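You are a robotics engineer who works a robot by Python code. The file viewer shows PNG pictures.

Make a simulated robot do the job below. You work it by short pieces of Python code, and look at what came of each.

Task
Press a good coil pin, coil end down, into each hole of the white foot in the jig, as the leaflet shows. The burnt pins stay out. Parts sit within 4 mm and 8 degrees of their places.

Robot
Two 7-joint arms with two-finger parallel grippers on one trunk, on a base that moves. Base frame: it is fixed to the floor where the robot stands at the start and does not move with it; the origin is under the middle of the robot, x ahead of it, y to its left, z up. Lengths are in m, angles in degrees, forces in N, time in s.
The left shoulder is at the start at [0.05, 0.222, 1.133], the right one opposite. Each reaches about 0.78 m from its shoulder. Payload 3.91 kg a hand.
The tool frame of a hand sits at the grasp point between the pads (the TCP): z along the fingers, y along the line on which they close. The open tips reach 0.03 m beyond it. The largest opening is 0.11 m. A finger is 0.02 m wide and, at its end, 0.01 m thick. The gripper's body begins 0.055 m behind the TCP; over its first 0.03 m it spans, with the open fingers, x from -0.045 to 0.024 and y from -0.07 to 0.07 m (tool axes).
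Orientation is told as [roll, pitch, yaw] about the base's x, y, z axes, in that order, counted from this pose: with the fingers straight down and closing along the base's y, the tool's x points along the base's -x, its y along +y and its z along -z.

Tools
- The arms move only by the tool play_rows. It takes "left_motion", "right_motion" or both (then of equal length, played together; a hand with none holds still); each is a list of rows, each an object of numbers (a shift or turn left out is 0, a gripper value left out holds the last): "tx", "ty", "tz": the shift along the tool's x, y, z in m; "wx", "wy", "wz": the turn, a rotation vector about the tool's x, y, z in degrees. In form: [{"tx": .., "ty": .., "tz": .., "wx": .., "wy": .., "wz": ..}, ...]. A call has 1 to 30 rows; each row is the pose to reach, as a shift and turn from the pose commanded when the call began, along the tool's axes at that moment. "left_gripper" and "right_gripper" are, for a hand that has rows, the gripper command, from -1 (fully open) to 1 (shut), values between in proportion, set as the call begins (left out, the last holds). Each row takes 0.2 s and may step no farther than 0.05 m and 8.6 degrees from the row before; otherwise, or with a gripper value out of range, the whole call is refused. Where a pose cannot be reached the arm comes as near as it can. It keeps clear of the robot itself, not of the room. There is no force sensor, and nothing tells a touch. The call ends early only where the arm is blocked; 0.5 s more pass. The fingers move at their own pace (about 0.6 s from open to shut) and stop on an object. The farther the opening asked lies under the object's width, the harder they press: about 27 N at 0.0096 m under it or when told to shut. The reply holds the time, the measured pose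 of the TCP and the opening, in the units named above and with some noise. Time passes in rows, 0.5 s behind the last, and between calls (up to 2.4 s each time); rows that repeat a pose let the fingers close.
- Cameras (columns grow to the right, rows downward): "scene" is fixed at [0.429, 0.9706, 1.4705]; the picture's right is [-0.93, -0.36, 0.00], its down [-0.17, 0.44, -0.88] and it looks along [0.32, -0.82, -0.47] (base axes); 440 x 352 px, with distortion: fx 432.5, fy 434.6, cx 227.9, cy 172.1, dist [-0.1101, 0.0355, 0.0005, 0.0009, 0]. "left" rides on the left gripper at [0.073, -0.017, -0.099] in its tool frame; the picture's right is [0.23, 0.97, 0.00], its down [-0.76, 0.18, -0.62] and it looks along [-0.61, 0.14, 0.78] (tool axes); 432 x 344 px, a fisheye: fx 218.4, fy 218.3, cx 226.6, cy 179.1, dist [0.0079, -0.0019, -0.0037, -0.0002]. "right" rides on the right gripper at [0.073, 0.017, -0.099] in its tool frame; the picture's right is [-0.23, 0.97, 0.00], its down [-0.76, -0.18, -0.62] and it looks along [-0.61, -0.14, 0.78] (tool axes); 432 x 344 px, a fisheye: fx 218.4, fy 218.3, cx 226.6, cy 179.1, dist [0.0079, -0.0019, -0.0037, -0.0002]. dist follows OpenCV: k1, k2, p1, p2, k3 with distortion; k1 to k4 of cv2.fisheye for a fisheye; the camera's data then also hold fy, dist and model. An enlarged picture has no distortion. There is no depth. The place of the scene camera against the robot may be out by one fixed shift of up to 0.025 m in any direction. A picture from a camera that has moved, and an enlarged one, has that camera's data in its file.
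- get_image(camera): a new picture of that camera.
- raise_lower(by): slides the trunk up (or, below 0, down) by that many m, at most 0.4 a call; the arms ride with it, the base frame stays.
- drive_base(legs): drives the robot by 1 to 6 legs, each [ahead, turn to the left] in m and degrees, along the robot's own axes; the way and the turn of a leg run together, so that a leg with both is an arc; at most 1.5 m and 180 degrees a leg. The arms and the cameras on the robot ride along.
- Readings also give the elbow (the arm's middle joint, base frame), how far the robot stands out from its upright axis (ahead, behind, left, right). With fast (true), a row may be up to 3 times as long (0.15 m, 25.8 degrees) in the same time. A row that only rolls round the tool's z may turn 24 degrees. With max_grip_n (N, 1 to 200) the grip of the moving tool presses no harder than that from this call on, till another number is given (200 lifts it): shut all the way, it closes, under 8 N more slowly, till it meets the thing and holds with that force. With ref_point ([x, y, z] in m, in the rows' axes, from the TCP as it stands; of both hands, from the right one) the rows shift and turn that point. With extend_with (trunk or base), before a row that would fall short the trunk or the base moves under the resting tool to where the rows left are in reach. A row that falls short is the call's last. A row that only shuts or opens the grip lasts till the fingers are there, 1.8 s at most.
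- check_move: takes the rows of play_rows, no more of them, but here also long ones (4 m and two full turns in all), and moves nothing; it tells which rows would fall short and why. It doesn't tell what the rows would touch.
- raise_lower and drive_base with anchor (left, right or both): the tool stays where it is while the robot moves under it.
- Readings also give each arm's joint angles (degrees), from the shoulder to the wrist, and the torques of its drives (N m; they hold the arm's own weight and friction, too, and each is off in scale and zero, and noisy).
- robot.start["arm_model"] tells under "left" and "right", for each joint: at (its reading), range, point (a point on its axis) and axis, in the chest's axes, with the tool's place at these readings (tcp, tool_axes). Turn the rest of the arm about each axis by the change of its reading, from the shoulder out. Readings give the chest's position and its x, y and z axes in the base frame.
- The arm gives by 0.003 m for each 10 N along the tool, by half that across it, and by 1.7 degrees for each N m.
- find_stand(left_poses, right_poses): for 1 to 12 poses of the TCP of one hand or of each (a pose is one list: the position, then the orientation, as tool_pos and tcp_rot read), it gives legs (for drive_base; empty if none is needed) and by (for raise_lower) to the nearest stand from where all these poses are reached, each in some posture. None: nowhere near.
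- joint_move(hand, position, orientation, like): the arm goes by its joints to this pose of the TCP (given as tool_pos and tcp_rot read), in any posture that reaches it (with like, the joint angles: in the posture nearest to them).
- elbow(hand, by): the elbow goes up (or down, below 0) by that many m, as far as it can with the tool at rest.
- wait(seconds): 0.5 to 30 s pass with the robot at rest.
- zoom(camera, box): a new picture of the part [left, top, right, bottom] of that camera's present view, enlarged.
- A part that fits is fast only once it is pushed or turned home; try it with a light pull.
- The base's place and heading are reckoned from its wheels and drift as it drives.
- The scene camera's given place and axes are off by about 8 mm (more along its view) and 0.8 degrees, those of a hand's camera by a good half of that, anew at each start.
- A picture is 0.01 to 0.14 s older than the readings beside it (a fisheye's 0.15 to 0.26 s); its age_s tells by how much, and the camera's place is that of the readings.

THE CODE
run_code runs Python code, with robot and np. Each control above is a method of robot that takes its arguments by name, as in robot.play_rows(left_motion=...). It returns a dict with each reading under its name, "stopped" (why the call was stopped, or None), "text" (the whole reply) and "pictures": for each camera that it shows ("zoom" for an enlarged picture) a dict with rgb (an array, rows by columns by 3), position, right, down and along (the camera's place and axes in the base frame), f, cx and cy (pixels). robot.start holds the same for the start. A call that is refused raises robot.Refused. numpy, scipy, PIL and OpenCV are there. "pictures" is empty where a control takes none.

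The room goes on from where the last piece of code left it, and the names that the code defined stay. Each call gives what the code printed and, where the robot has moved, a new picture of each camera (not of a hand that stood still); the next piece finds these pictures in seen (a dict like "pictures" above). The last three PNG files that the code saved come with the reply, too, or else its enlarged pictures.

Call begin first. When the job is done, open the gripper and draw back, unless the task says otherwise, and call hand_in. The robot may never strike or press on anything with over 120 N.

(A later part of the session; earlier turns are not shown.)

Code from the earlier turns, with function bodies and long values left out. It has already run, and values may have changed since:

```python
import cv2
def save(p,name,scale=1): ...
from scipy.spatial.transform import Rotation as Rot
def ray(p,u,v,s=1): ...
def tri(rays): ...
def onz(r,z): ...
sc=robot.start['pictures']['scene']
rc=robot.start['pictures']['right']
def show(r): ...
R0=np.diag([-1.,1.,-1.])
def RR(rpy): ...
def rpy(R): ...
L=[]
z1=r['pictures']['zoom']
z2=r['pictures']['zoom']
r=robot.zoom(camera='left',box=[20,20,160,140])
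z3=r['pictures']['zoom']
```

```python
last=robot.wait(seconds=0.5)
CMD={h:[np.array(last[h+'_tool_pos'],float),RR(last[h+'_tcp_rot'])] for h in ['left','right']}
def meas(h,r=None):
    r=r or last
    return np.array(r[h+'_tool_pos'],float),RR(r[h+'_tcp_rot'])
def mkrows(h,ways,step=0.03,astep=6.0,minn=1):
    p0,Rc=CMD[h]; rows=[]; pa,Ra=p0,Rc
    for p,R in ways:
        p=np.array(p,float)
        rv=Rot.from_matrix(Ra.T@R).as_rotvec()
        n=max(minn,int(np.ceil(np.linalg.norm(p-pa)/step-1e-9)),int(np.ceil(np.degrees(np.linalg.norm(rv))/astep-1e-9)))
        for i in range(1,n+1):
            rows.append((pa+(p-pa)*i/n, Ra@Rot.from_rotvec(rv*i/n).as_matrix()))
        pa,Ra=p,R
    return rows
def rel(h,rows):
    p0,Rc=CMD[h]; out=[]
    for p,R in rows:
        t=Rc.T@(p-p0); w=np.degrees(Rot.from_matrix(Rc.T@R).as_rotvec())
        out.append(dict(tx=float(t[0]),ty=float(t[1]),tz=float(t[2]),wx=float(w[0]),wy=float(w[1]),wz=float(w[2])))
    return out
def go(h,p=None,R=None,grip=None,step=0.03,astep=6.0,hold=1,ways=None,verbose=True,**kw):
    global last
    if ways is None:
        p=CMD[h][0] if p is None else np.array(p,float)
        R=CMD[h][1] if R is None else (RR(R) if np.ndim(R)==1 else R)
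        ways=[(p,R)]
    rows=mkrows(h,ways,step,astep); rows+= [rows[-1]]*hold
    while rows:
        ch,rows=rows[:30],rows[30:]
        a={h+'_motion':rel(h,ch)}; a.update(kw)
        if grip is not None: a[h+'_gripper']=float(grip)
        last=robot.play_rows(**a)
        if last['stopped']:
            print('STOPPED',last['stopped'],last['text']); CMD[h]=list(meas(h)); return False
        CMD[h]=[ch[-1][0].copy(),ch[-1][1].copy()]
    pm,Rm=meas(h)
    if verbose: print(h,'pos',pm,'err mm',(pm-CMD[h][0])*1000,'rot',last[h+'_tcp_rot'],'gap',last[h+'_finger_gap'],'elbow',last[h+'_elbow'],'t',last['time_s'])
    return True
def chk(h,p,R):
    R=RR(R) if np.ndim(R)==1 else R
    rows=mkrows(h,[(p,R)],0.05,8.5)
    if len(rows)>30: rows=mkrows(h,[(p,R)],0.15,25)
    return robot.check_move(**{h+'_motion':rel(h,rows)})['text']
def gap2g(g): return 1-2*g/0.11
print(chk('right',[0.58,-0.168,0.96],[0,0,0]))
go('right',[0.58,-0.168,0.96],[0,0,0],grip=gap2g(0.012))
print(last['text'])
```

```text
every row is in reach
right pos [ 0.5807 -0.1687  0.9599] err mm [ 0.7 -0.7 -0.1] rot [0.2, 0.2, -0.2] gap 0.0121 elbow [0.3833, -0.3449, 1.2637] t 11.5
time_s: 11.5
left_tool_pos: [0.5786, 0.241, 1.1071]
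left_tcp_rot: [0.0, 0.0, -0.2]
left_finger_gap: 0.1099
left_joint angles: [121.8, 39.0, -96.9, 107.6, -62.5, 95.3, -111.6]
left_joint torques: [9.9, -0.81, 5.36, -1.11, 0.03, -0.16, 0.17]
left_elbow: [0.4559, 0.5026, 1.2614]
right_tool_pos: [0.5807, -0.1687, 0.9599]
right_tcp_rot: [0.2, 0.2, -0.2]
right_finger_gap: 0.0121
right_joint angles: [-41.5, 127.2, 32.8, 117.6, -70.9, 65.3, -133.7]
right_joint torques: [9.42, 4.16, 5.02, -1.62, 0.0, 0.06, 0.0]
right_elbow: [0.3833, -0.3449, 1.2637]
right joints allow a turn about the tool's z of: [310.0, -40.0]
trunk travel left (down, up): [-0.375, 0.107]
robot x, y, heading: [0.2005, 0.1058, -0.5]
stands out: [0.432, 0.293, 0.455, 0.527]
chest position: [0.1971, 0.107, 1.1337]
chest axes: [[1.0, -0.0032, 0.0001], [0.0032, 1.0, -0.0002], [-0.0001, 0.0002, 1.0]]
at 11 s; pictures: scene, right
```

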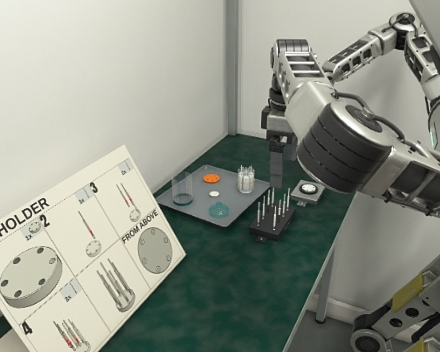

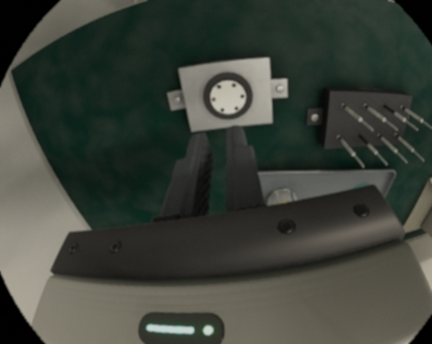

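```python
AM=robot.start['arm_model']
def fk(h,q,chest=None):
    m=AM[h]; R=np.eye(3); t=np.zeros(3); pts=[];axs=[]
    for i in range(7):
        a=np.array(m['axis'][i]); a=a/np.linalg.norm(a); c=np.array(m['point'][i])
        pts.append(R@c+t); axs.append(R@a)
        Ri=Rot.from_rotvec(a*np.radians(q[i]-m['at'][i])).as_matrix()
        t=R@(c-Ri@c)+t; R=R@Ri
    cp=np.array(last['chest position']); cR=np.array(last['chest axes']).T
    return cp+cR@(R@np.array(m['tcp'])+t), cR@R@np.array(m['tool_axes']).T, np.array([cp+cR@x for x in pts]), np.array([cR@x for x in axs])
print(fk('right',last['right_joint angles'])[:2])
from scipy.optimize import least_squares
def ik(h,p,R,q0,elb=None,w=0.02):
    lo=np.array(AM[h]['range'])[:,0]+3; hi=np.array(AM[h]['range'])[:,1]-3
    def f(q):
        a,b,pts,_=fk(h,q)
        e=[(a-p)*10,Rot.from_matrix(R.T@b).as_rotvec()]
        if elb is not None: e.append((pts[3]-elb)*w)
        return np.concatenate(e)
    s=least_squares(f,np.clip(q0,lo+.1,hi-.1),bounds=(lo,hi)); return s.x,np.linalg.norm(s.fun[:6]),fk(h,s.x)[2]
CAMT={'left':np.array([0.073,-0.017,-0.099]),'right':np.array([0.073,0.017,-0.099])}
def obs_pose(target,az,el,dist,off=20,roll=0):
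    az,el=np.radians(az),np.radians(el)
    u=np.array([np.cos(az)*np.cos(el),np.sin(az)*np.cos(el),np.sin(el)])
    cam=np.array(target)+dist*u; d=-u
    y=np.cross([0,0,1],d); y/=np.linalg.norm(y)
    x=np.cross(y,d)
    R=np.column_stack([x,y,d])
    R=R@Rot.from_euler('z',roll,degrees=True).as_matrix()@Rot.from_euler('y',off,degrees=True).as_matrix()
    return cam-R@CAMT['left'],R,cam
rng=np.random.default_rng(0)
for roll,off in [(0,10),(180,25),(90,15),(-90,15)]:
    p,R,cam=obs_pose([0.58,-0.168,0.84],115,20,0.36,off,roll)
    print(roll,'tcp',p,'cam',cam,'rpy',rpy(R))
    for k in range(4):
        q0=np.array([rng.uniform(*r_) for r_ in AM['left']['range']])*0.7
        q,e,pts=ik('left',p,R,q0,elb=np.array([0.25,0.55,0.9]))
        if e<0.01: print('  ',q.round(0),e,pts[3],pts[5])
r=robot.zoom(camera='right',box=[191,60,263,132]); z1=r['pictures']['zoom']; save(z1,'a.png',2); print(r['text'], z1['f'])
r=robot.zoom(camera='right',box=[160,110,280,230]); z2=r['pictures']['zoom']; save(z2,'b.png',2)
```

```text
(array([ 0.5791, -0.1674,  0.9596]), array([[-1.    ,  0.0018, -0.0026],
       [ 0.0018,  1.    ,  0.0037],
       [ 0.0026,  0.0037, -1.    ]]))
0 tcp [0.5041 0.035  0.9768] cam [0.437  0.1386 0.9631] rpy [ -0. -60. -65.]
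   [ 29.  17. -53. 139.  30. -75.  14.] 2.2151140232821647e-05 [0.3974 0.4022 0.8862] [0.4345 0.1841 1.0718]
   [  29.   17.  -53.  139. -150.   75. -166.] 2.216273130144912e-05 [0.3975 0.4021 0.8862] [0.4346 0.1841 1.0719]
   [ 29.  17. -53. 139.  30. -75.  14.] 2.2150696223927173e-05 [0.3974 0.4022 0.8862] [0.4345 0.1841 1.0718]
   [ 29.  17. -53. 139.  30. -75.  14.] 2.2150960657139808e-05 [0.3974 0.4022 0.8862] [0.4345 0.1841 1.0718]
180 tcp [0.466  0.0363 0.899 ] cam [0.437  0.1386 0.9631] rpy [180.  85. -65.]
   [   0.   31.  -59.  124. -161.    1.   -4.] 8.154000117479125e-06 [0.2589 0.4667 0.8693] [0.3861 0.2079 0.8825]
   [   0.   31.  -59.  124. -161.    1.   -4.] 8.158372449104873e-06 [0.2589 0.4667 0.8693] [0.3861 0.2079 0.8825]
   [  6.  34. -66. 124. -75.  -6. -86.] 3.7130390106862027e-06 [0.2852 0.4783 0.8782] [0.3861 0.2078 0.8824]
   [  6.  34. -66. 124. -75.  -6. -86.] 3.7131313677578633e-06 [0.2852 0.4783 0.8782] [0.3861 0.2078 0.8824]
90 tcp [0.4443 0.0168 0.9399] cam [0.437  0.1386 0.9631] rpy [  70.6299    5.0785 -140.8673]
   [ 10.  17. -75. 141. -21. -65. -63.] 1.814961396498379e-05 [0.3033 0.3951 0.8481] [0.3268 0.1523 1.0026]
   [ 10.  17. -75. 141. -21. -65. -63.] 1.814989454287459e-05 [0.3033 0.3951 0.8481] [0.3268 0.1523 1.0026]
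   [ 10.  17. -75. 141. -21. -65. -63.] 1.8149362680382334e-05 [0.3033 0.3951 0.8481] [0.3268 0.1523 1.0026]
-90 tcp [0.5207 0.0653 0.908 ] cam [0.437  0.1386 0.9631] rpy [-70.6299   5.0785  10.8673]
   [ 17.  32. -46. 125.  67. -45.  65.] 8.72003496635653e-06 [0.3389 0.4728 0.8887] [0.4923 0.2424 0.9708]
   [ 17.  32. -46. 125.  67. -45.  65.] 8.720227312580945e-06 [0.3389 0.4728 0.8887] [0.4923 0.2424 0.9708]
5.04 times; it has an f, cx and cy of its own 1100.5
at 11 s; pictures: a.png, b.png
```

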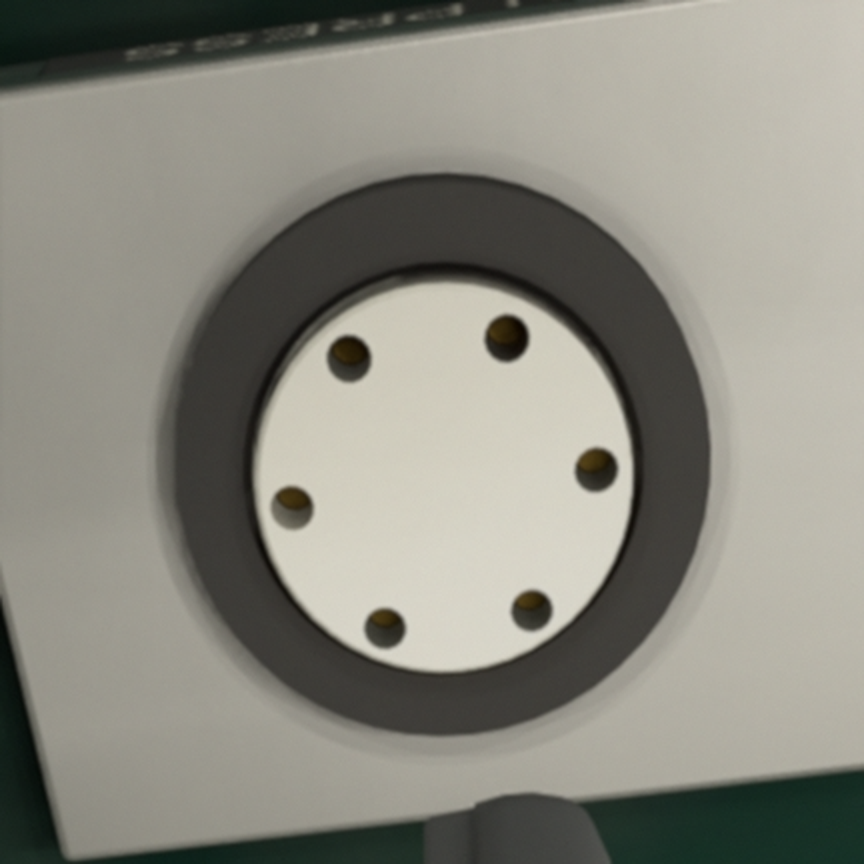

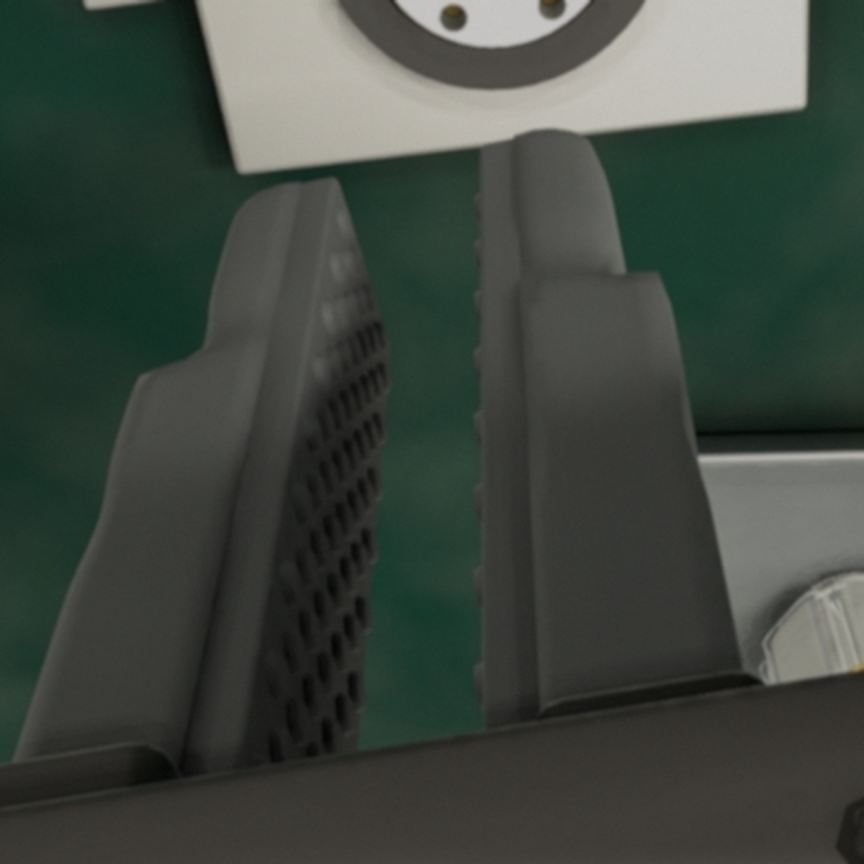

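```python
pO,RO,cam=obs_pose([0.58,-0.168,0.84],115,22,0.35,22,180)
print(pO,rpy(RO),cam)
q0=np.array(last['left_joint angles'])
pm=pO+np.array([0.02,0.05,0.13])
for qi in [[6,34,-66,124,-75,-6,-86],[0,31,-59,124,-161,1,-4]]:
    q,e,pts=ik('left',pm,RO,np.array(qi,float),elb=np.array([0.3,0.58,0.95]))
    print(q.round(0),e,pts[3],pts[5])
    for s in np.linspace(0,1,9):
        a,b,pts,_=fk('left',q0+(q-q0)*s); print('   ',a,pts[3],pts[5])
print(chk('left',pm,RO))
```

```text
solution.py:74: UserWarning: Gimbal lock detected. Setting third angle to zero since it is not possible to uniquely determine all angles.
[0.4693 0.0292 0.8981] [-115.   90.    0.] [0.4429 0.1261 0.9711]
[   4.   28.  -37.  141. -123.   31.  -23.] 0.14090054082645712 [0.2824 0.4583 0.8671] [0.4305 0.2549 1.0087]
    [0.5776 0.2405 1.106 ] [0.4568 0.5003 1.2601] [0.5778 0.2406 1.296 ]
    [0.5733 0.1943 1.0504] [0.4852 0.4942 1.2066] [0.5771 0.2223 1.2383]
    [0.5558 0.1476 1.0086] [0.4996 0.4884 1.1467] [0.5669 0.2105 1.1876]
    [0.5316 0.1045 0.9843] [0.4986 0.4827 1.0841] [0.5503 0.2051 1.1444]
    [0.5078 0.0693 0.9777] [0.4816 0.4774 1.0228] [0.5301 0.2058 1.1081]
    [0.4909 0.0467 0.9851] [0.4494 0.4723 0.9669] [0.5079 0.2119 1.0773]
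    [0.4844 0.0398 0.9999] [0.4036 0.4674 0.9202] [0.4842 0.2228 1.0509]
    [0.4873 0.0502 1.0147] [0.3468 0.4628 0.8861] [0.4586 0.2375 1.028 ]
    [0.4951 0.0769 1.0242] [0.2824 0.4583 0.8671] [0.4305 0.2549 1.0087]
[   4.   28.  -37.  141. -123.   31.  -23.] 0.14090056892253164 [0.2825 0.4584 0.8671] [0.4305 0.2549 1.0087]
    [0.5776 0.2405 1.106 ] [0.4568 0.5003 1.2601] [0.5778 0.2406 1.296 ]
    [0.5733 0.1943 1.0504] [0.4852 0.4942 1.2066] [0.5771 0.2223 1.2383]
    [0.5559 0.1477 1.0086] [0.4996 0.4884 1.1467] [0.5669 0.2106 1.1876]
    [0.5316 0.1045 0.9843] [0.4986 0.4828 1.0841] [0.5503 0.2052 1.1444]
    [0.5078 0.0694 0.9777] [0.4816 0.4774 1.0228] [0.5302 0.2058 1.1081]
    [0.491  0.0467 0.9851] [0.4494 0.4723 0.967 ] [0.5079 0.212  1.0773]
    [0.4844 0.0398 0.9999] [0.4036 0.4674 0.9203] [0.4842 0.2228 1.0509]
    [0.4873 0.0502 1.0147] [0.3468 0.4628 0.8861] [0.4586 0.2375 1.028 ]
    [0.4951 0.0769 1.0242] [0.2825 0.4584 0.8671] [0.4305 0.2549 1.0087]
left hand would fall short: row 15, 16 (row 15: joint 4 at its end (1 is at the shoulder); short by 0.009 m and 6.0 degrees; the last pose is in reach with the trunk moved by 0.05 m; with extend_with the robot looks for a place from which the rows are in reach)
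at 11 s; pictures: scene
```

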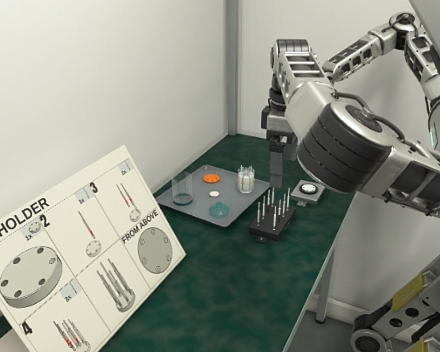

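```python
import warnings; warnings.filterwarnings('ignore')
pm=np.array([0.49,0.035,0.975])
t=chk('left',pm,RO); print(t)
if 'every row' in t:
    go('left',pm,RO,grip=gap2g(0.07),step=0.025,astep=6)
    print(last['text'])
```

```text
every row is in reach
left pos [0.4899 0.036  0.973 ] err mm [-0.1  1.  -2. ] rot [148.0, 89.7, -96.8] gap 0.0699 elbow [0.5142, 0.4543, 1.0823] t 16.6
time_s: 16.6
left_tool_pos: [0.4899, 0.036, 0.973]
left_tcp_rot: [148.0, 89.7, -96.8]
left_finger_gap: 0.0699
left_joint angles: [81.4, 27.9, -124.7, 135.9, -49.8, -54.6, -65.3]
left_joint torques: [9.6, 0.16, 4.43, 2.69, -0.6, -0.35, 0.27]
left_elbow: [0.5142, 0.4543, 1.0823]
right_tool_pos: [0.5806, -0.1685, 0.9601]
right_tcp_rot: [0.2, 0.1, -0.2]
right_finger_gap: 0.0121
right_joint angles: [-41.3, 127.2, 32.8, 117.6, -70.8, 65.4, -133.6]
right_joint torques: [9.27, 3.69, 5.11, -1.94, 0.08, 0.06, -0.04]
right_elbow: [0.3833, -0.3449, 1.2637]
left joints allow a turn about the tool's z of: [130.0, -360.0]
trunk travel left (down, up): [-0.375, 0.107]
robot x, y, heading: [0.2005, 0.1058, -0.5]
stands out: [0.431, 0.293, 0.416, 0.527]
chest position: [0.1981, 0.1071, 1.134]
chest axes: [[1.0, -0.0032, 0.0], [0.0032, 1.0, 0.0], [0.0, 0.0, 1.0]]
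at 17 s; pictures: scene, left
```

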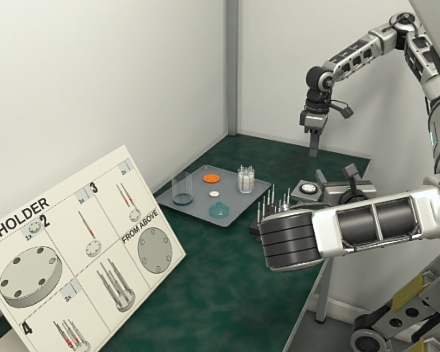

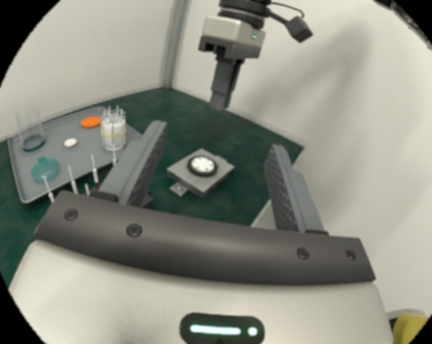

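```python
pO2=pO+np.array([0,0,0.012])
print(chk('left',pO2,RO))
go('left',pO2,RO,step=0.02)
last=robot.elbow(hand='left',by=-0.10)
print(last['text'])
```

```text
every row is in reach
left pos [0.4695 0.0295 0.9095] err mm [ 0.2137  0.2991 -0.6123] rot [144.8, 89.9, -100.1] gap 0.0699 elbow [0.5007, 0.4437, 1.0206] t 17.7
time_s: 19.1
left_tool_pos: [0.4695, 0.0293, 0.9098]
left_tcp_rot: [122.1, 90.0, -122.8]
left_finger_gap: 0.0699
left_joint angles: [32.3, 36.6, -90.2, 127.8, -56.0, -26.0, -91.9]
left_joint torques: [6.48, 0.24, 3.34, 4.18, -0.42, -0.1, 0.2]
left_elbow: [0.3815, 0.4901, 0.9206]
right_tool_pos: [0.5806, -0.1686, 0.9602]
right_tcp_rot: [0.2, 0.1, -0.3]
right_finger_gap: 0.0121
right_joint angles: [-41.3, 127.2, 32.8, 117.6, -70.8, 65.4, -133.7]
right_joint torques: [8.64, 4.12, 4.97, -1.86, 0.08, 0.05, -0.02]
right_elbow: [0.3843, -0.3473, 1.2625]
trunk travel left (down, up): [-0.375, 0.107]
robot x, y, heading: [0.2005, 0.1058, -0.5]
stands out: [0.431, 0.293, 0.441, 0.527]
chest position: [0.1976, 0.1059, 1.1332]
chest axes: [[1.0, -0.0032, 0.0002], [0.0032, 1.0, -0.0001], [-0.0002, 0.0001, 1.0]]
at 19 s; pictures: scene, left
```

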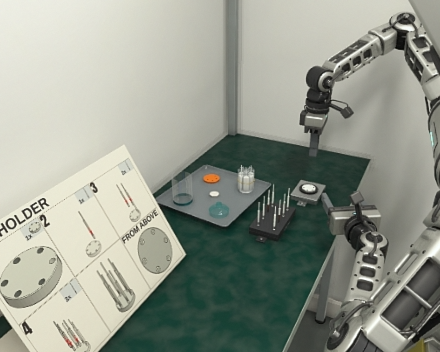

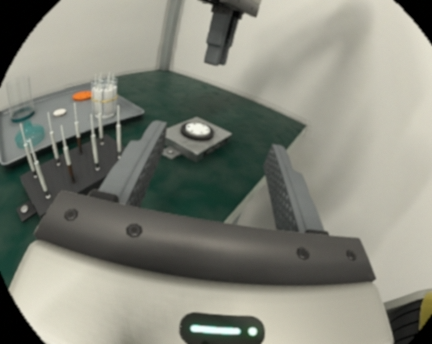

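```python
def zoom(cam,box,name=None,s=2):
    r=robot.zoom(camera=cam,box=[int(round(b)) for b in box]); z=r['pictures']['zoom']
    if name: save(z,name,s)
    return z
def proj(p,X):
    X=np.atleast_2d(np.array(X,float))-np.array(p['position'])
    c=np.stack([X@np.array(p['right']),X@np.array(p['down']),X@np.array(p['along'])],1)
    x=c[:,:2]/c[:,2:]
    if p.get('model')=='fisheye':
        r=np.linalg.norm(c[:,:2],axis=1); th=np.arctan2(r,c[:,2]); k=p['dist']
        td=th*(1+k[0]*th**2+k[1]*th**4+k[2]*th**6+k[3]*th**8); x=c[:,:2]/r[:,None]*td[:,None]
    elif p.get('model')=='radial':
        k=p['dist']; r2=(x**2).sum(1,keepdims=True); x=x*(1+k[0]*r2+k[1]*r2**2)
    return np.squeeze(x*np.array([p['f'],p.get('fy',p['f'])])+np.array([p['cx'],p['cy']]))
za=zoom('left',[168,95,228,155],'a.png'); zb=zoom('left',[60,95,140,185],'b.png'); zc=zoom('left',[185,5,255,75],'c.png')
print(za['f'],zb['f'],zc['f'])
```

```text
1416.4 718.0 828.8
at 19 s; pictures: a.png, b.png, c.png
```

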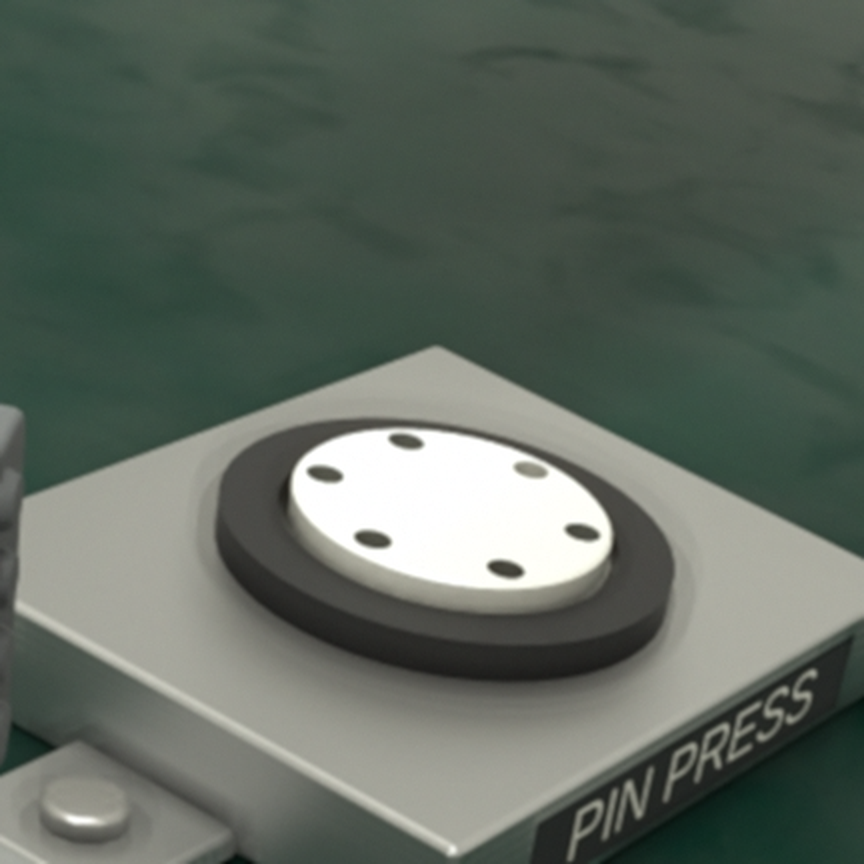

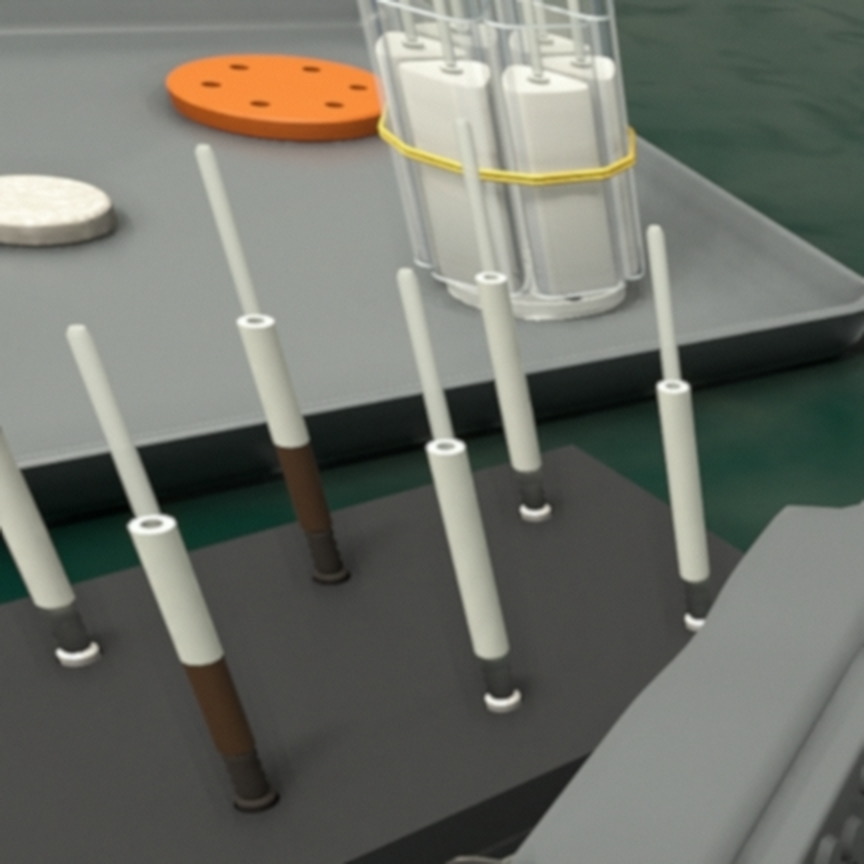

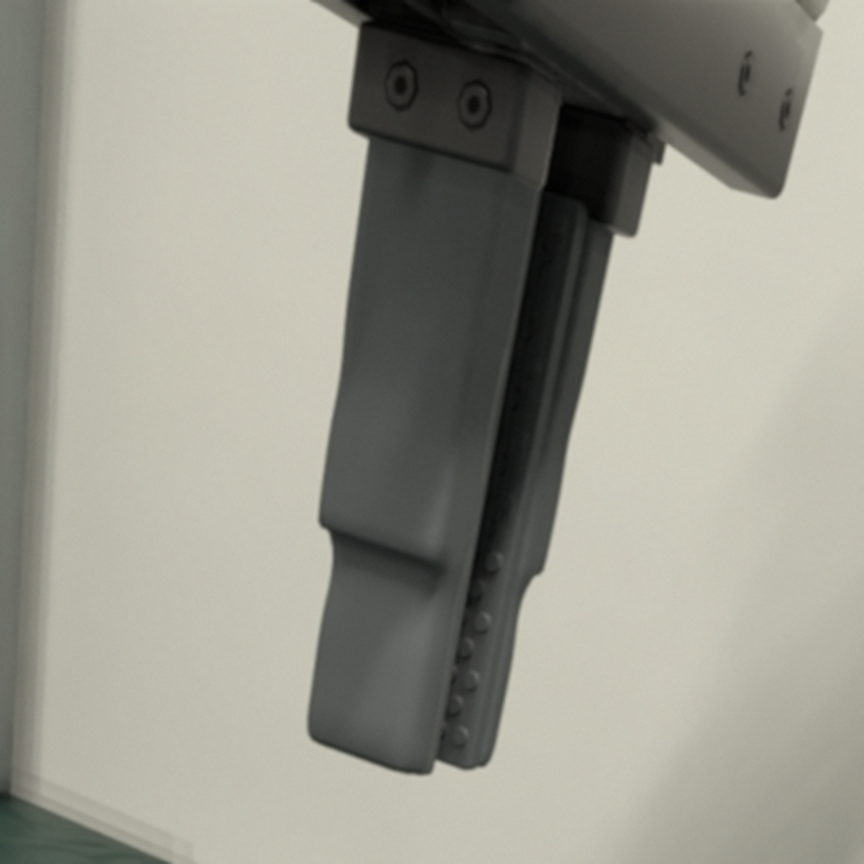

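```python
from scipy import ndimage as ndi
def gray(z): return np.asarray(z['rgb']).astype(float).mean(2)
def find_holes(z):
    g=ndi.gaussian_filter(np.asarray(z['rgb']).astype(float).min(2),0.7)
    best=None
    for th in np.arange(235,100,-8):
        lab,n=ndi.label(g>th)
        for i in range(1,n+1):
            m=lab==i
            if m.sum()<800: continue
            hl,hn=ndi.label(ndi.binary_fill_holes(m)&~m)
            ar=np.array([(hl==k).sum() for k in range(1,hn+1)])
            ok=[k+1 for k in range(hn) if 0.004*m.sum()<ar[k]<0.03*m.sum()]
            if len(ok)==6:
                best=np.array([ndi.center_of_mass(hl==k)[::-1] for k in ok]),[hl==k for k in ok]
                break
        if best: break
    if best is None: return None
    out=[]
    for c,m in zip(*best):
        yy,xx=np.nonzero(m); C=np.cov(np.stack([xx,yy])); Lc=np.linalg.cholesky(C)*2
        out.append(refine_ell(g,c,Lc))
    return np.array(out)
def refine_ell(g,c,Lc):
    for it in range(2):
        pts=[]
        for a in np.linspace(0,2*np.pi,48,endpoint=False):
            d=Lc@np.array([np.cos(a),np.sin(a)]); s=np.linspace(0.5,1.45,60)
            v=ndi.map_coordinates(g,[c[1]+d[1]*s,c[0]+d[0]*s],order=3,prefilter=False)
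            dv=np.clip(np.gradient(v),0,None); k=dv.argmax(); w=np.clip(dv-0.5*dv[k],0,None)
            pts.append(c+d*(w@s)/max(w.sum(),1e-9))
        e=cv2.fitEllipse(np.array(pts,np.float32)); c=np.array(e[0])
    return c
def zoom_at(cam,X,half,name=None,base=None,s=2):
    base=base or robot.get_image(camera=cam)['pictures'][cam]
    u=proj(base,X); hh=half*0.8 if cam=='scene' else half
    W,H=(440,352) if cam=='scene' else (432,344)
    u=np.array([np.clip(u[0],half,W-half),np.clip(u[1],hh,H-hh)])
    return zoom(cam,[u[0]-half,u[1]-hh,u[0]+half,u[1]+hh],name,s)
FC=np.array([0.58,-0.168,0.825])
def order_holes(z,uv,zz=0.825):
    P=np.array([onz(ray(z,*u),zz) for u in uv]); c=P.mean(0)
    a=np.degrees(np.arctan2(P[:,1]-c[1],P[:,0]-c[0])); idx=np.argsort((a+120)%360)
    return uv[idx],P[idx]
CAL=[]
def cal_shot():
    z=zoom_at('right',FC,38); uv=find_holes(z)
    if uv is None: print('no holes'); return z
    uv,P=order_holes(z,uv); CAL.append(dict(z=z,uv=uv,pose=meas('right'),q=last['right_joint angles'])); print('  centre',P.mean(0),'r',np.linalg.norm(P-P.mean(0),axis=1).mean())
    return z
cal_shot()
for p,o in [([0.58,-0.168,0.92],[0,0,0]),([0.54,-0.168,0.92],[0,0,0]),([0.61,-0.168,0.93],[0,0,0]),([0.58,-0.13,0.94],[0,0,0]),([0.58,-0.168,0.92],[0,0,25]),([0.58,-0.168,0.92],[0,0,-30]),([0.58,-0.168,0.92],[0,0,-60])]:
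    if not go('right',p,o,hold=2): break
    print(last['stands out'],last['right_joint angles'])
    z=cal_shot()
save(z,'a.png',2)
```

```text
centre [ 0.5756 -0.1652  0.825 ] r 0.01576285767164134
right pos [ 0.5804 -0.1668  0.9191] err mm [ 0.4  1.2 -0.9] rot [0.2, 0.1, -0.3] gap 0.0121 elbow [0.3987, -0.3428, 1.2545] t 19.9
[0.432, 0.293, 0.441, 0.523] [-47.1, 128.6, 30.8, 117.5, -75.4, 59.2, -131.5]
  centre [ 0.5763 -0.1657  0.825 ] r 0.0158456058631838
right pos [ 0.5388 -0.1671  0.9205] err mm [-1.2  0.9  0.5] rot [0.1, -0.1, -0.2] gap 0.0121 elbow [0.3747, -0.3607, 1.2507] t 20.8
[0.391, 0.293, 0.441, 0.538] [-41.5, 123.9, 26.6, 126.8, -80.1, 59.8, -126.4]
no holes
right pos [ 0.6092 -0.1671  0.9304] err mm [-0.8  0.9  0.4] rot [0.3, 0.3, -0.1] gap 0.0121 elbow [0.4138, -0.3299, 1.2535] t 21.9
[0.462, 0.293, 0.441, 0.511] [-49.0, 132.0, 33.3, 110.5, -70.6, 60.5, -136.2]
  centre [ 0.5761 -0.1649  0.825 ] r 0.015729610441044307
right pos [ 0.5774 -0.1295  0.9392] err mm [-2.6  0.5 -0.8] rot [0.0, 0.0, -0.1] gap 0.0121 elbow [0.4157, -0.3229, 1.2736] t 22.8
[0.43, 0.293, 0.441, 0.5] [-46.0, 134.7, 34.2, 119.1, -71.4, 59.0, -126.4]
  centre [ 0.5766 -0.1657  0.825 ] r 0.015847456825659127
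right pos [ 0.5781 -0.1676  0.9193] err mm [-1.9  0.4 -0.7] rot [0.0, 0.0, 24.9] gap 0.0121 elbow [0.3991, -0.3455, 1.2456] t 24.4
[0.431, 0.293, 0.441, 0.527] [-48.1, 127.3, 32.7, 117.8, -76.8, 60.7, -155.9]
no holes
right pos [ 0.5788 -0.1674  0.9193] err mm [-1.2  0.6 -0.7] rot [-0.1, 0.2, -30.2] gap 0.0121 elbow [0.3983, -0.3364, 1.2613] t 27.0
[0.432, 0.293, 0.441, 0.518] [-45.5, 130.3, 28.6, 117.7, -74.1, 57.5, -101.8]
  centre [ 0.5755 -0.1615  0.825 ] r 0.015756933580678405
right pos [ 0.5789 -0.1675  0.9191] err mm [-1.1  0.5 -0.9] rot [-0.2, 0.1, -60.0] gap 0.0121 elbow [0.4024, -0.3299, 1.2711] t 28.4
[0.443, 0.293, 0.441, 0.51] [-43.8, 132.6, 25.5, 117.6, -72.0, 54.9, -73.0]
  centre [ 0.5766 -0.1597  0.825 ] r 0.01581660998788316
at 28 s; pictures: scene, right, left, a.png
```

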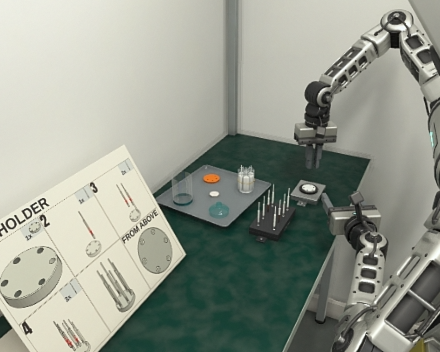

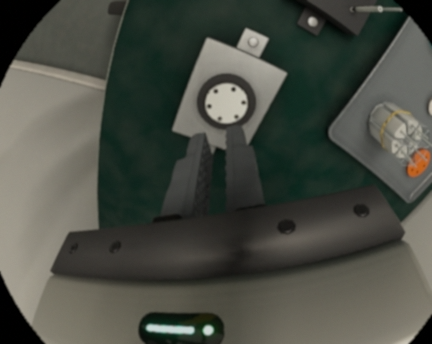

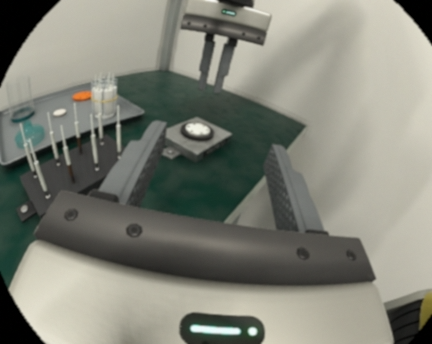

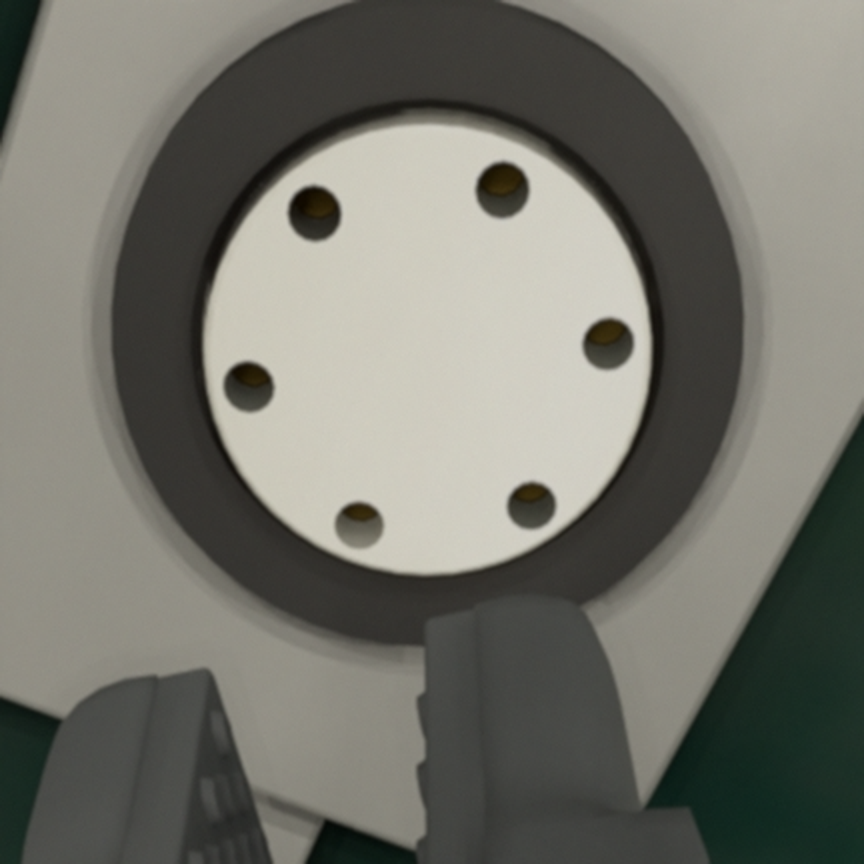

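```python
for p,o in [([0.578,-0.165,0.93],[0,0,-90]),([0.578,-0.165,0.92],[0,0,-120]),([0.578,-0.165,0.97],[0,0,-120]),([0.578,-0.165,0.97],[0,0,-60]),([0.578,-0.165,0.94],[12,0,-20]),([0.578,-0.165,0.94],[-12,0,-20]),([0.578,-0.165,0.94],[0,12,0]),([0.585,-0.165,0.94],[0,-10,0]),([0.578,-0.165,1.0],[0,0,0]),([0.578,-0.165,0.93],[0,0,0])]:
    if not go('right',p,o,hold=2): break
    print(last['stands out'],last['right_joint angles'])
    z=cal_shot()
def campose(p): return np.array(p['position'],float),np.column_stack([p['right'],p['down'],p['along']])
def corr(p,x):
    t,R=campose(p); U,_,Vt=np.linalg.svd(R); R=U@Vt
    t2=t+R@x[:3]; R2=R@Rot.from_rotvec(x[3:6]).as_matrix()
    q=dict(p); q['position']=t2; q['right'],q['down'],q['along']=R2.T; return q
def holes3(f):
    a=f[3]+np.radians(-90+60*np.arange(6))
    return np.stack([f[0]+f[4]*np.cos(a),f[1]+f[4]*np.sin(a),np.full(6,f[2])],1)
def res(x):
    H=holes3(x[6:]); e=[]
    for c in CAL:
        q=corr(c['z'],x[:6]); e.append(((proj(q,H)-c['uv'])/q['f']*np.linalg.norm(H[0]-q['position'])*1000).ravel())
    return np.concatenate(e)
s=least_squares(res,np.r_[np.zeros(6),0.578,-0.165,0.825,0,0.016],x_scale=0.001)
print(s.x[:3]*1000,np.degrees(s.x[3:6]),s.x[6:],np.degrees(s.x[9]))
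E=s.fun.reshape(-1,6,2); print(np.c_[E.mean(1),E.std(1)])
XR=s.x[:6].copy(); FOOT=s.x[6:].copy()
```

```text
right pos [ 0.5782 -0.1633  0.929 ] err mm [ 0.2  1.7 -1. ] rot [-0.1, 0.0, -90.3] gap 0.0121 elbow [0.3997, -0.3188, 1.2872] t 29.9
[0.437, 0.293, 0.441, 0.5] [-40.1, 135.4, 22.4, 118.4, -68.2, 52.9, -44.2]
  centre [ 0.5783 -0.1555  0.825 ] r 0.01575729515940716
right pos [ 0.5774 -0.1646  0.9195] err mm [-0.6  0.4 -0.5] rot [-0.1, 0.1, -120.0] gap 0.0121 elbow [0.405, -0.3228, 1.2795] t 31.4
[0.457, 0.293, 0.441, 0.504] [-42.8, 134.4, 23.7, 118.2, -70.9, 52.6, -12.9]
  centre [ 0.5815 -0.1559  0.825 ] r 0.01577263508546121
right pos [ 0.5765 -0.1635  0.9689] err mm [-1.5  1.5 -1.1] rot [-0.1, 0.1, -119.9] gap 0.0121 elbow [0.3818, -0.3272, 1.2964] t 32.5
[0.456, 0.293, 0.441, 0.509] [-35.1, 132.9, 25.4, 118.4, -65.0, 60.2, -16.2]
  centre [ 0.581  -0.1544  0.825 ] r 0.015789753969435993
right pos [ 0.577  -0.1634  0.9703] err mm [-1.   1.6  0.3] rot [0.0, 0.0, -59.9] gap 0.0121 elbow [0.3802, -0.3455, 1.2694] t 35.0
[0.441, 0.293, 0.441, 0.526] [-39.5, 127.7, 32.7, 118.2, -69.5, 66.2, -73.5]
  centre [ 0.5758 -0.1592  0.825 ] r 0.015711864756963973
right pos [ 0.5764 -0.1646  0.9391] err mm [-1.6  0.4 -0.9] rot [11.9, 0.1, -20.0] gap 0.0121 elbow [0.3565, -0.3781, 1.2256] t 37.0
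[0.424, 0.293, 0.441, 0.557] [-44.3, 116.3, 33.8, 119.8, -73.8, 58.8, -117.9]
  centre [ 0.575  -0.1629  0.825 ] r 0.015597613746568775
right pos [ 0.5773 -0.1626  0.9397] err mm [-0.7  2.4 -0.3] rot [-12.0, -0.1, -20.2] gap 0.0121 elbow [0.4253, -0.3135, 1.2721] t 38.3
[0.444, 0.293, 0.441, 0.492] [-48.1, 136.6, 34.8, 116.0, -74.4, 69.6, -105.8]
  centre [ 0.5756 -0.1645  0.825 ] r 0.01588012885283831
right pos [ 0.5781 -0.1637  0.9395] err mm [ 0.1  1.3 -0.5] rot [0.2, 12.2, 0.0] gap 0.0121 elbow [0.4173, -0.3355, 1.2443] t 39.8
[0.475, 0.293, 0.441, 0.516] [-52.9, 130.3, 39.5, 108.7, -63.9, 73.3, -138.8]
no holes
right pos [ 0.5831 -0.1638  0.9394] err mm [-1.9  1.2 -0.6] rot [0.0, -9.9, -0.1] gap 0.0121 elbow [0.3737, -0.3646, 1.2386] t 41.3
[0.421, 0.293, 0.441, 0.543] [-44.4, 121.5, 35.0, 124.6, -87.7, 60.8, -123.3]
  centre [ 0.5762 -0.164   0.825 ] r 0.01569592782803488
right pos [ 0.5772 -0.1664  0.9999] err mm [-0.8 -1.4 -0.1] rot [0.2, 0.1, -0.1] gap 0.0121 elbow [0.372, -0.3561, 1.2602] t 42.3
[0.429, 0.293, 0.441, 0.534] [-38.9, 124.5, 39.5, 117.2, -67.9, 74.4, -133.8]
  centre [ 0.5761 -0.1645  0.825 ] r 0.015743062482321244
right pos [ 0.5778 -0.1639  0.9303] err mm [-0.2  1.1  0.3] rot [0.1, 0.1, -0.1] gap 0.0121 elbow [0.394, -0.348, 1.2431] t 43.4
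[0.429, 0.293, 0.441, 0.53] [-47.6, 126.0, 35.1, 118.4, -76.1, 63.7, -130.5]
  centre [ 0.5765 -0.1647  0.825 ] r 0.01578499144659952
[3.1726 4.0549 2.0144] [-0.2078  0.5099 -0.332 ] [ 0.5816 -0.1616  0.8289 -0.1027  0.0156] -5.88422753313172
[[ 0.2704  0.6362  0.0202  0.0634]
 [ 0.7277  0.1002  0.0495  0.072 ]
 [ 0.1181 -0.074   0.0686  0.0502]
 [-0.0855 -0.5494  0.0207  0.0386]
 [-0.4812  0.3779  0.0341  0.0441]
 [-0.2423 -0.9952  0.0338  0.0357]
 [ 0.0777  0.9639  0.0266  0.0666]
 [-0.5361 -0.1605  0.0467  0.0189]
 [ 0.7013  0.2948  0.0296  0.0707]
 [ 0.1801 -0.6951  0.0611  0.0524]
 [ 0.5895 -0.1197  0.098   0.0704]
 [ 0.7509 -0.2798  0.0102  0.0212]
 [-0.7426  0.4576  0.0385  0.0525]
 [-0.8588 -0.0066  0.0224  0.0298]
 [-0.4503  0.0551  0.0189  0.0334]]
at 43 s; pictures: scene, right, left, 099_zoom.png, 102_zoom.png, 105_zoom.png
```

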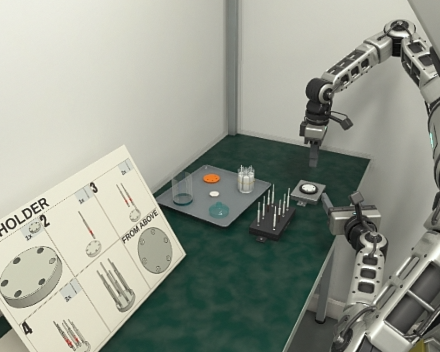

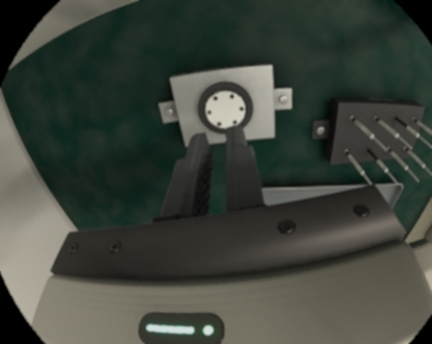

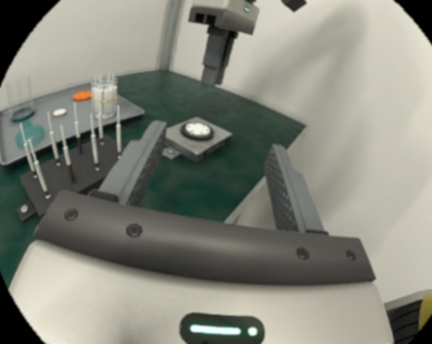

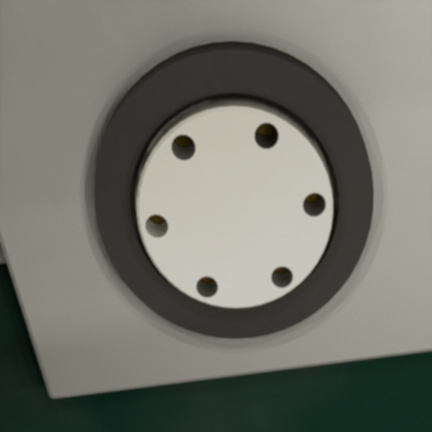

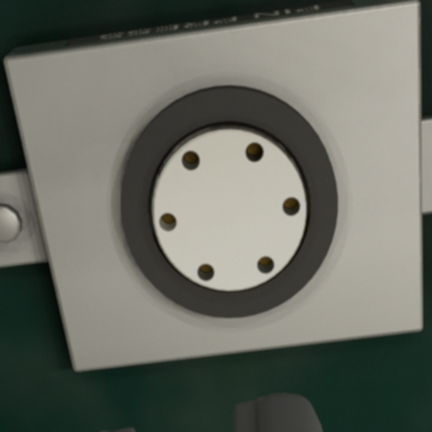

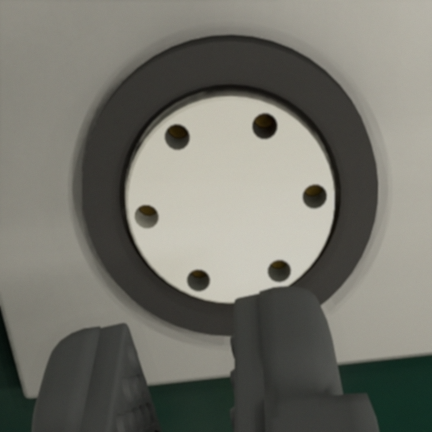

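```python
HOLES=holes3(FOOT); FC=FOOT[:3].copy(); print(HOLES)
def vis_off(z=None):
    """true camera position minus believed (from the six holes)"""
    z=z or zoom_at('right',FC,38); uv=find_holes(z)
    if uv is None: return None
    q=corr(z,XR); uv,P=order_holes(q,uv,FOOT[2])
    return HOLES.mean(0)-P.mean(0)
base=CMD['right'][0].copy()
def rep(tag):
    o=vis_off(); pm=meas('right')[0]
    print(tag,'cmd',((CMD['right'][0]-base)*1000).round(2),'meas',((pm-base)*1000).round(2),'vis',((pm+o-base)*1000).round(2),last['right_tcp_rot'],last['right_joint angles'])
rep('0')
last=robot.wait(seconds=2); rep('w')
for d in [[-.5,0,0],[-1,0,0],[-1.5,0,0],[-2,0,0],[-1.5,0,0],[-1,0,0],[-.5,0,0],[0,0,0],[0,-.5,0],[0,-1,0],[0,-1.5,0],[0,-2,0],[0,-1.5,0],[0,-1,0],[0,-.5,0],[0,0,0],[0,0,2],[0,0,4],[0,0,6],[0,0,4],[0,0,2],[0,0,0]]:
    go('right',base+np.array(d)/1000,verbose=False,hold=2); rep('s')
za=zoom('left',[168,95,228,155],'a.png')
```

```text
[[ 0.58   -0.1771  0.8289]
 [ 0.5942 -0.1707  0.8289]
 [ 0.5958 -0.1552  0.8289]
 [ 0.5832 -0.1461  0.8289]
 [ 0.569  -0.1525  0.8289]
 [ 0.5674 -0.168   0.8289]]
0 cmd [0. 0. 0.] meas [-0.2  1.1  0.3] vis [-0.32  0.62  0.3 ] [0.1, 0.1, -0.1] [-47.6, 126.0, 35.1, 118.4, -76.1, 63.7, -130.5]
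w cmd [0. 0. 0.] meas [-0.1  1.1  0.7] vis [-0.1   0.57  0.7 ] [0.2, 0.1, -0.2] [-47.6, 126.0, 35.2, 118.5, -76.1, 63.7, -130.5]
s cmd [-0.5  0.   0. ] meas [-0.1  1.1  0.7] vis [-0.09  0.58  0.7 ] [0.2, 0.1, -0.2] [-47.5, 126.0, 35.2, 118.5, -76.1, 63.7, -130.5]
s cmd [-1.  0.  0.] meas [-4.  -0.4 -1.6] vis [-3.3   0.64 -1.6 ] [0.2, 0.1, -0.2] [-47.4, 125.8, 35.0, 118.7, -76.2, 63.7, -130.5]
s cmd [-1.5  0.   0. ] meas [-4.  -0.4 -1.6] vis [-3.27  0.64 -1.6 ] [0.2, 0.1, -0.2] [-47.4, 125.8, 35.0, 118.7, -76.2, 63.7, -130.5]
Traceback (most recent call last):
  File "code17", line 16, in <module>
    go('right',base+np.array(d)/1000,verbose=False,hold=2); rep('s')
                                                            ~~~^^^^^
  File "code17", line 12, in rep
    print(tag,'cmd',((CMD['right'][0]-base)*1000).round(2),'meas',((pm-base)*1000).round(2),'vis',((pm+o-base)*1000).round(2),last['right_tcp_rot'],last['right_joint angles'])
                                                                                                    ~~^~
TypeError: unsupported operand type(s) for +: 'float' and 'NoneType'
at 48 s; pictures: scene, left, 117_zoom.png, 120_zoom.png, 123_zoom.png
```

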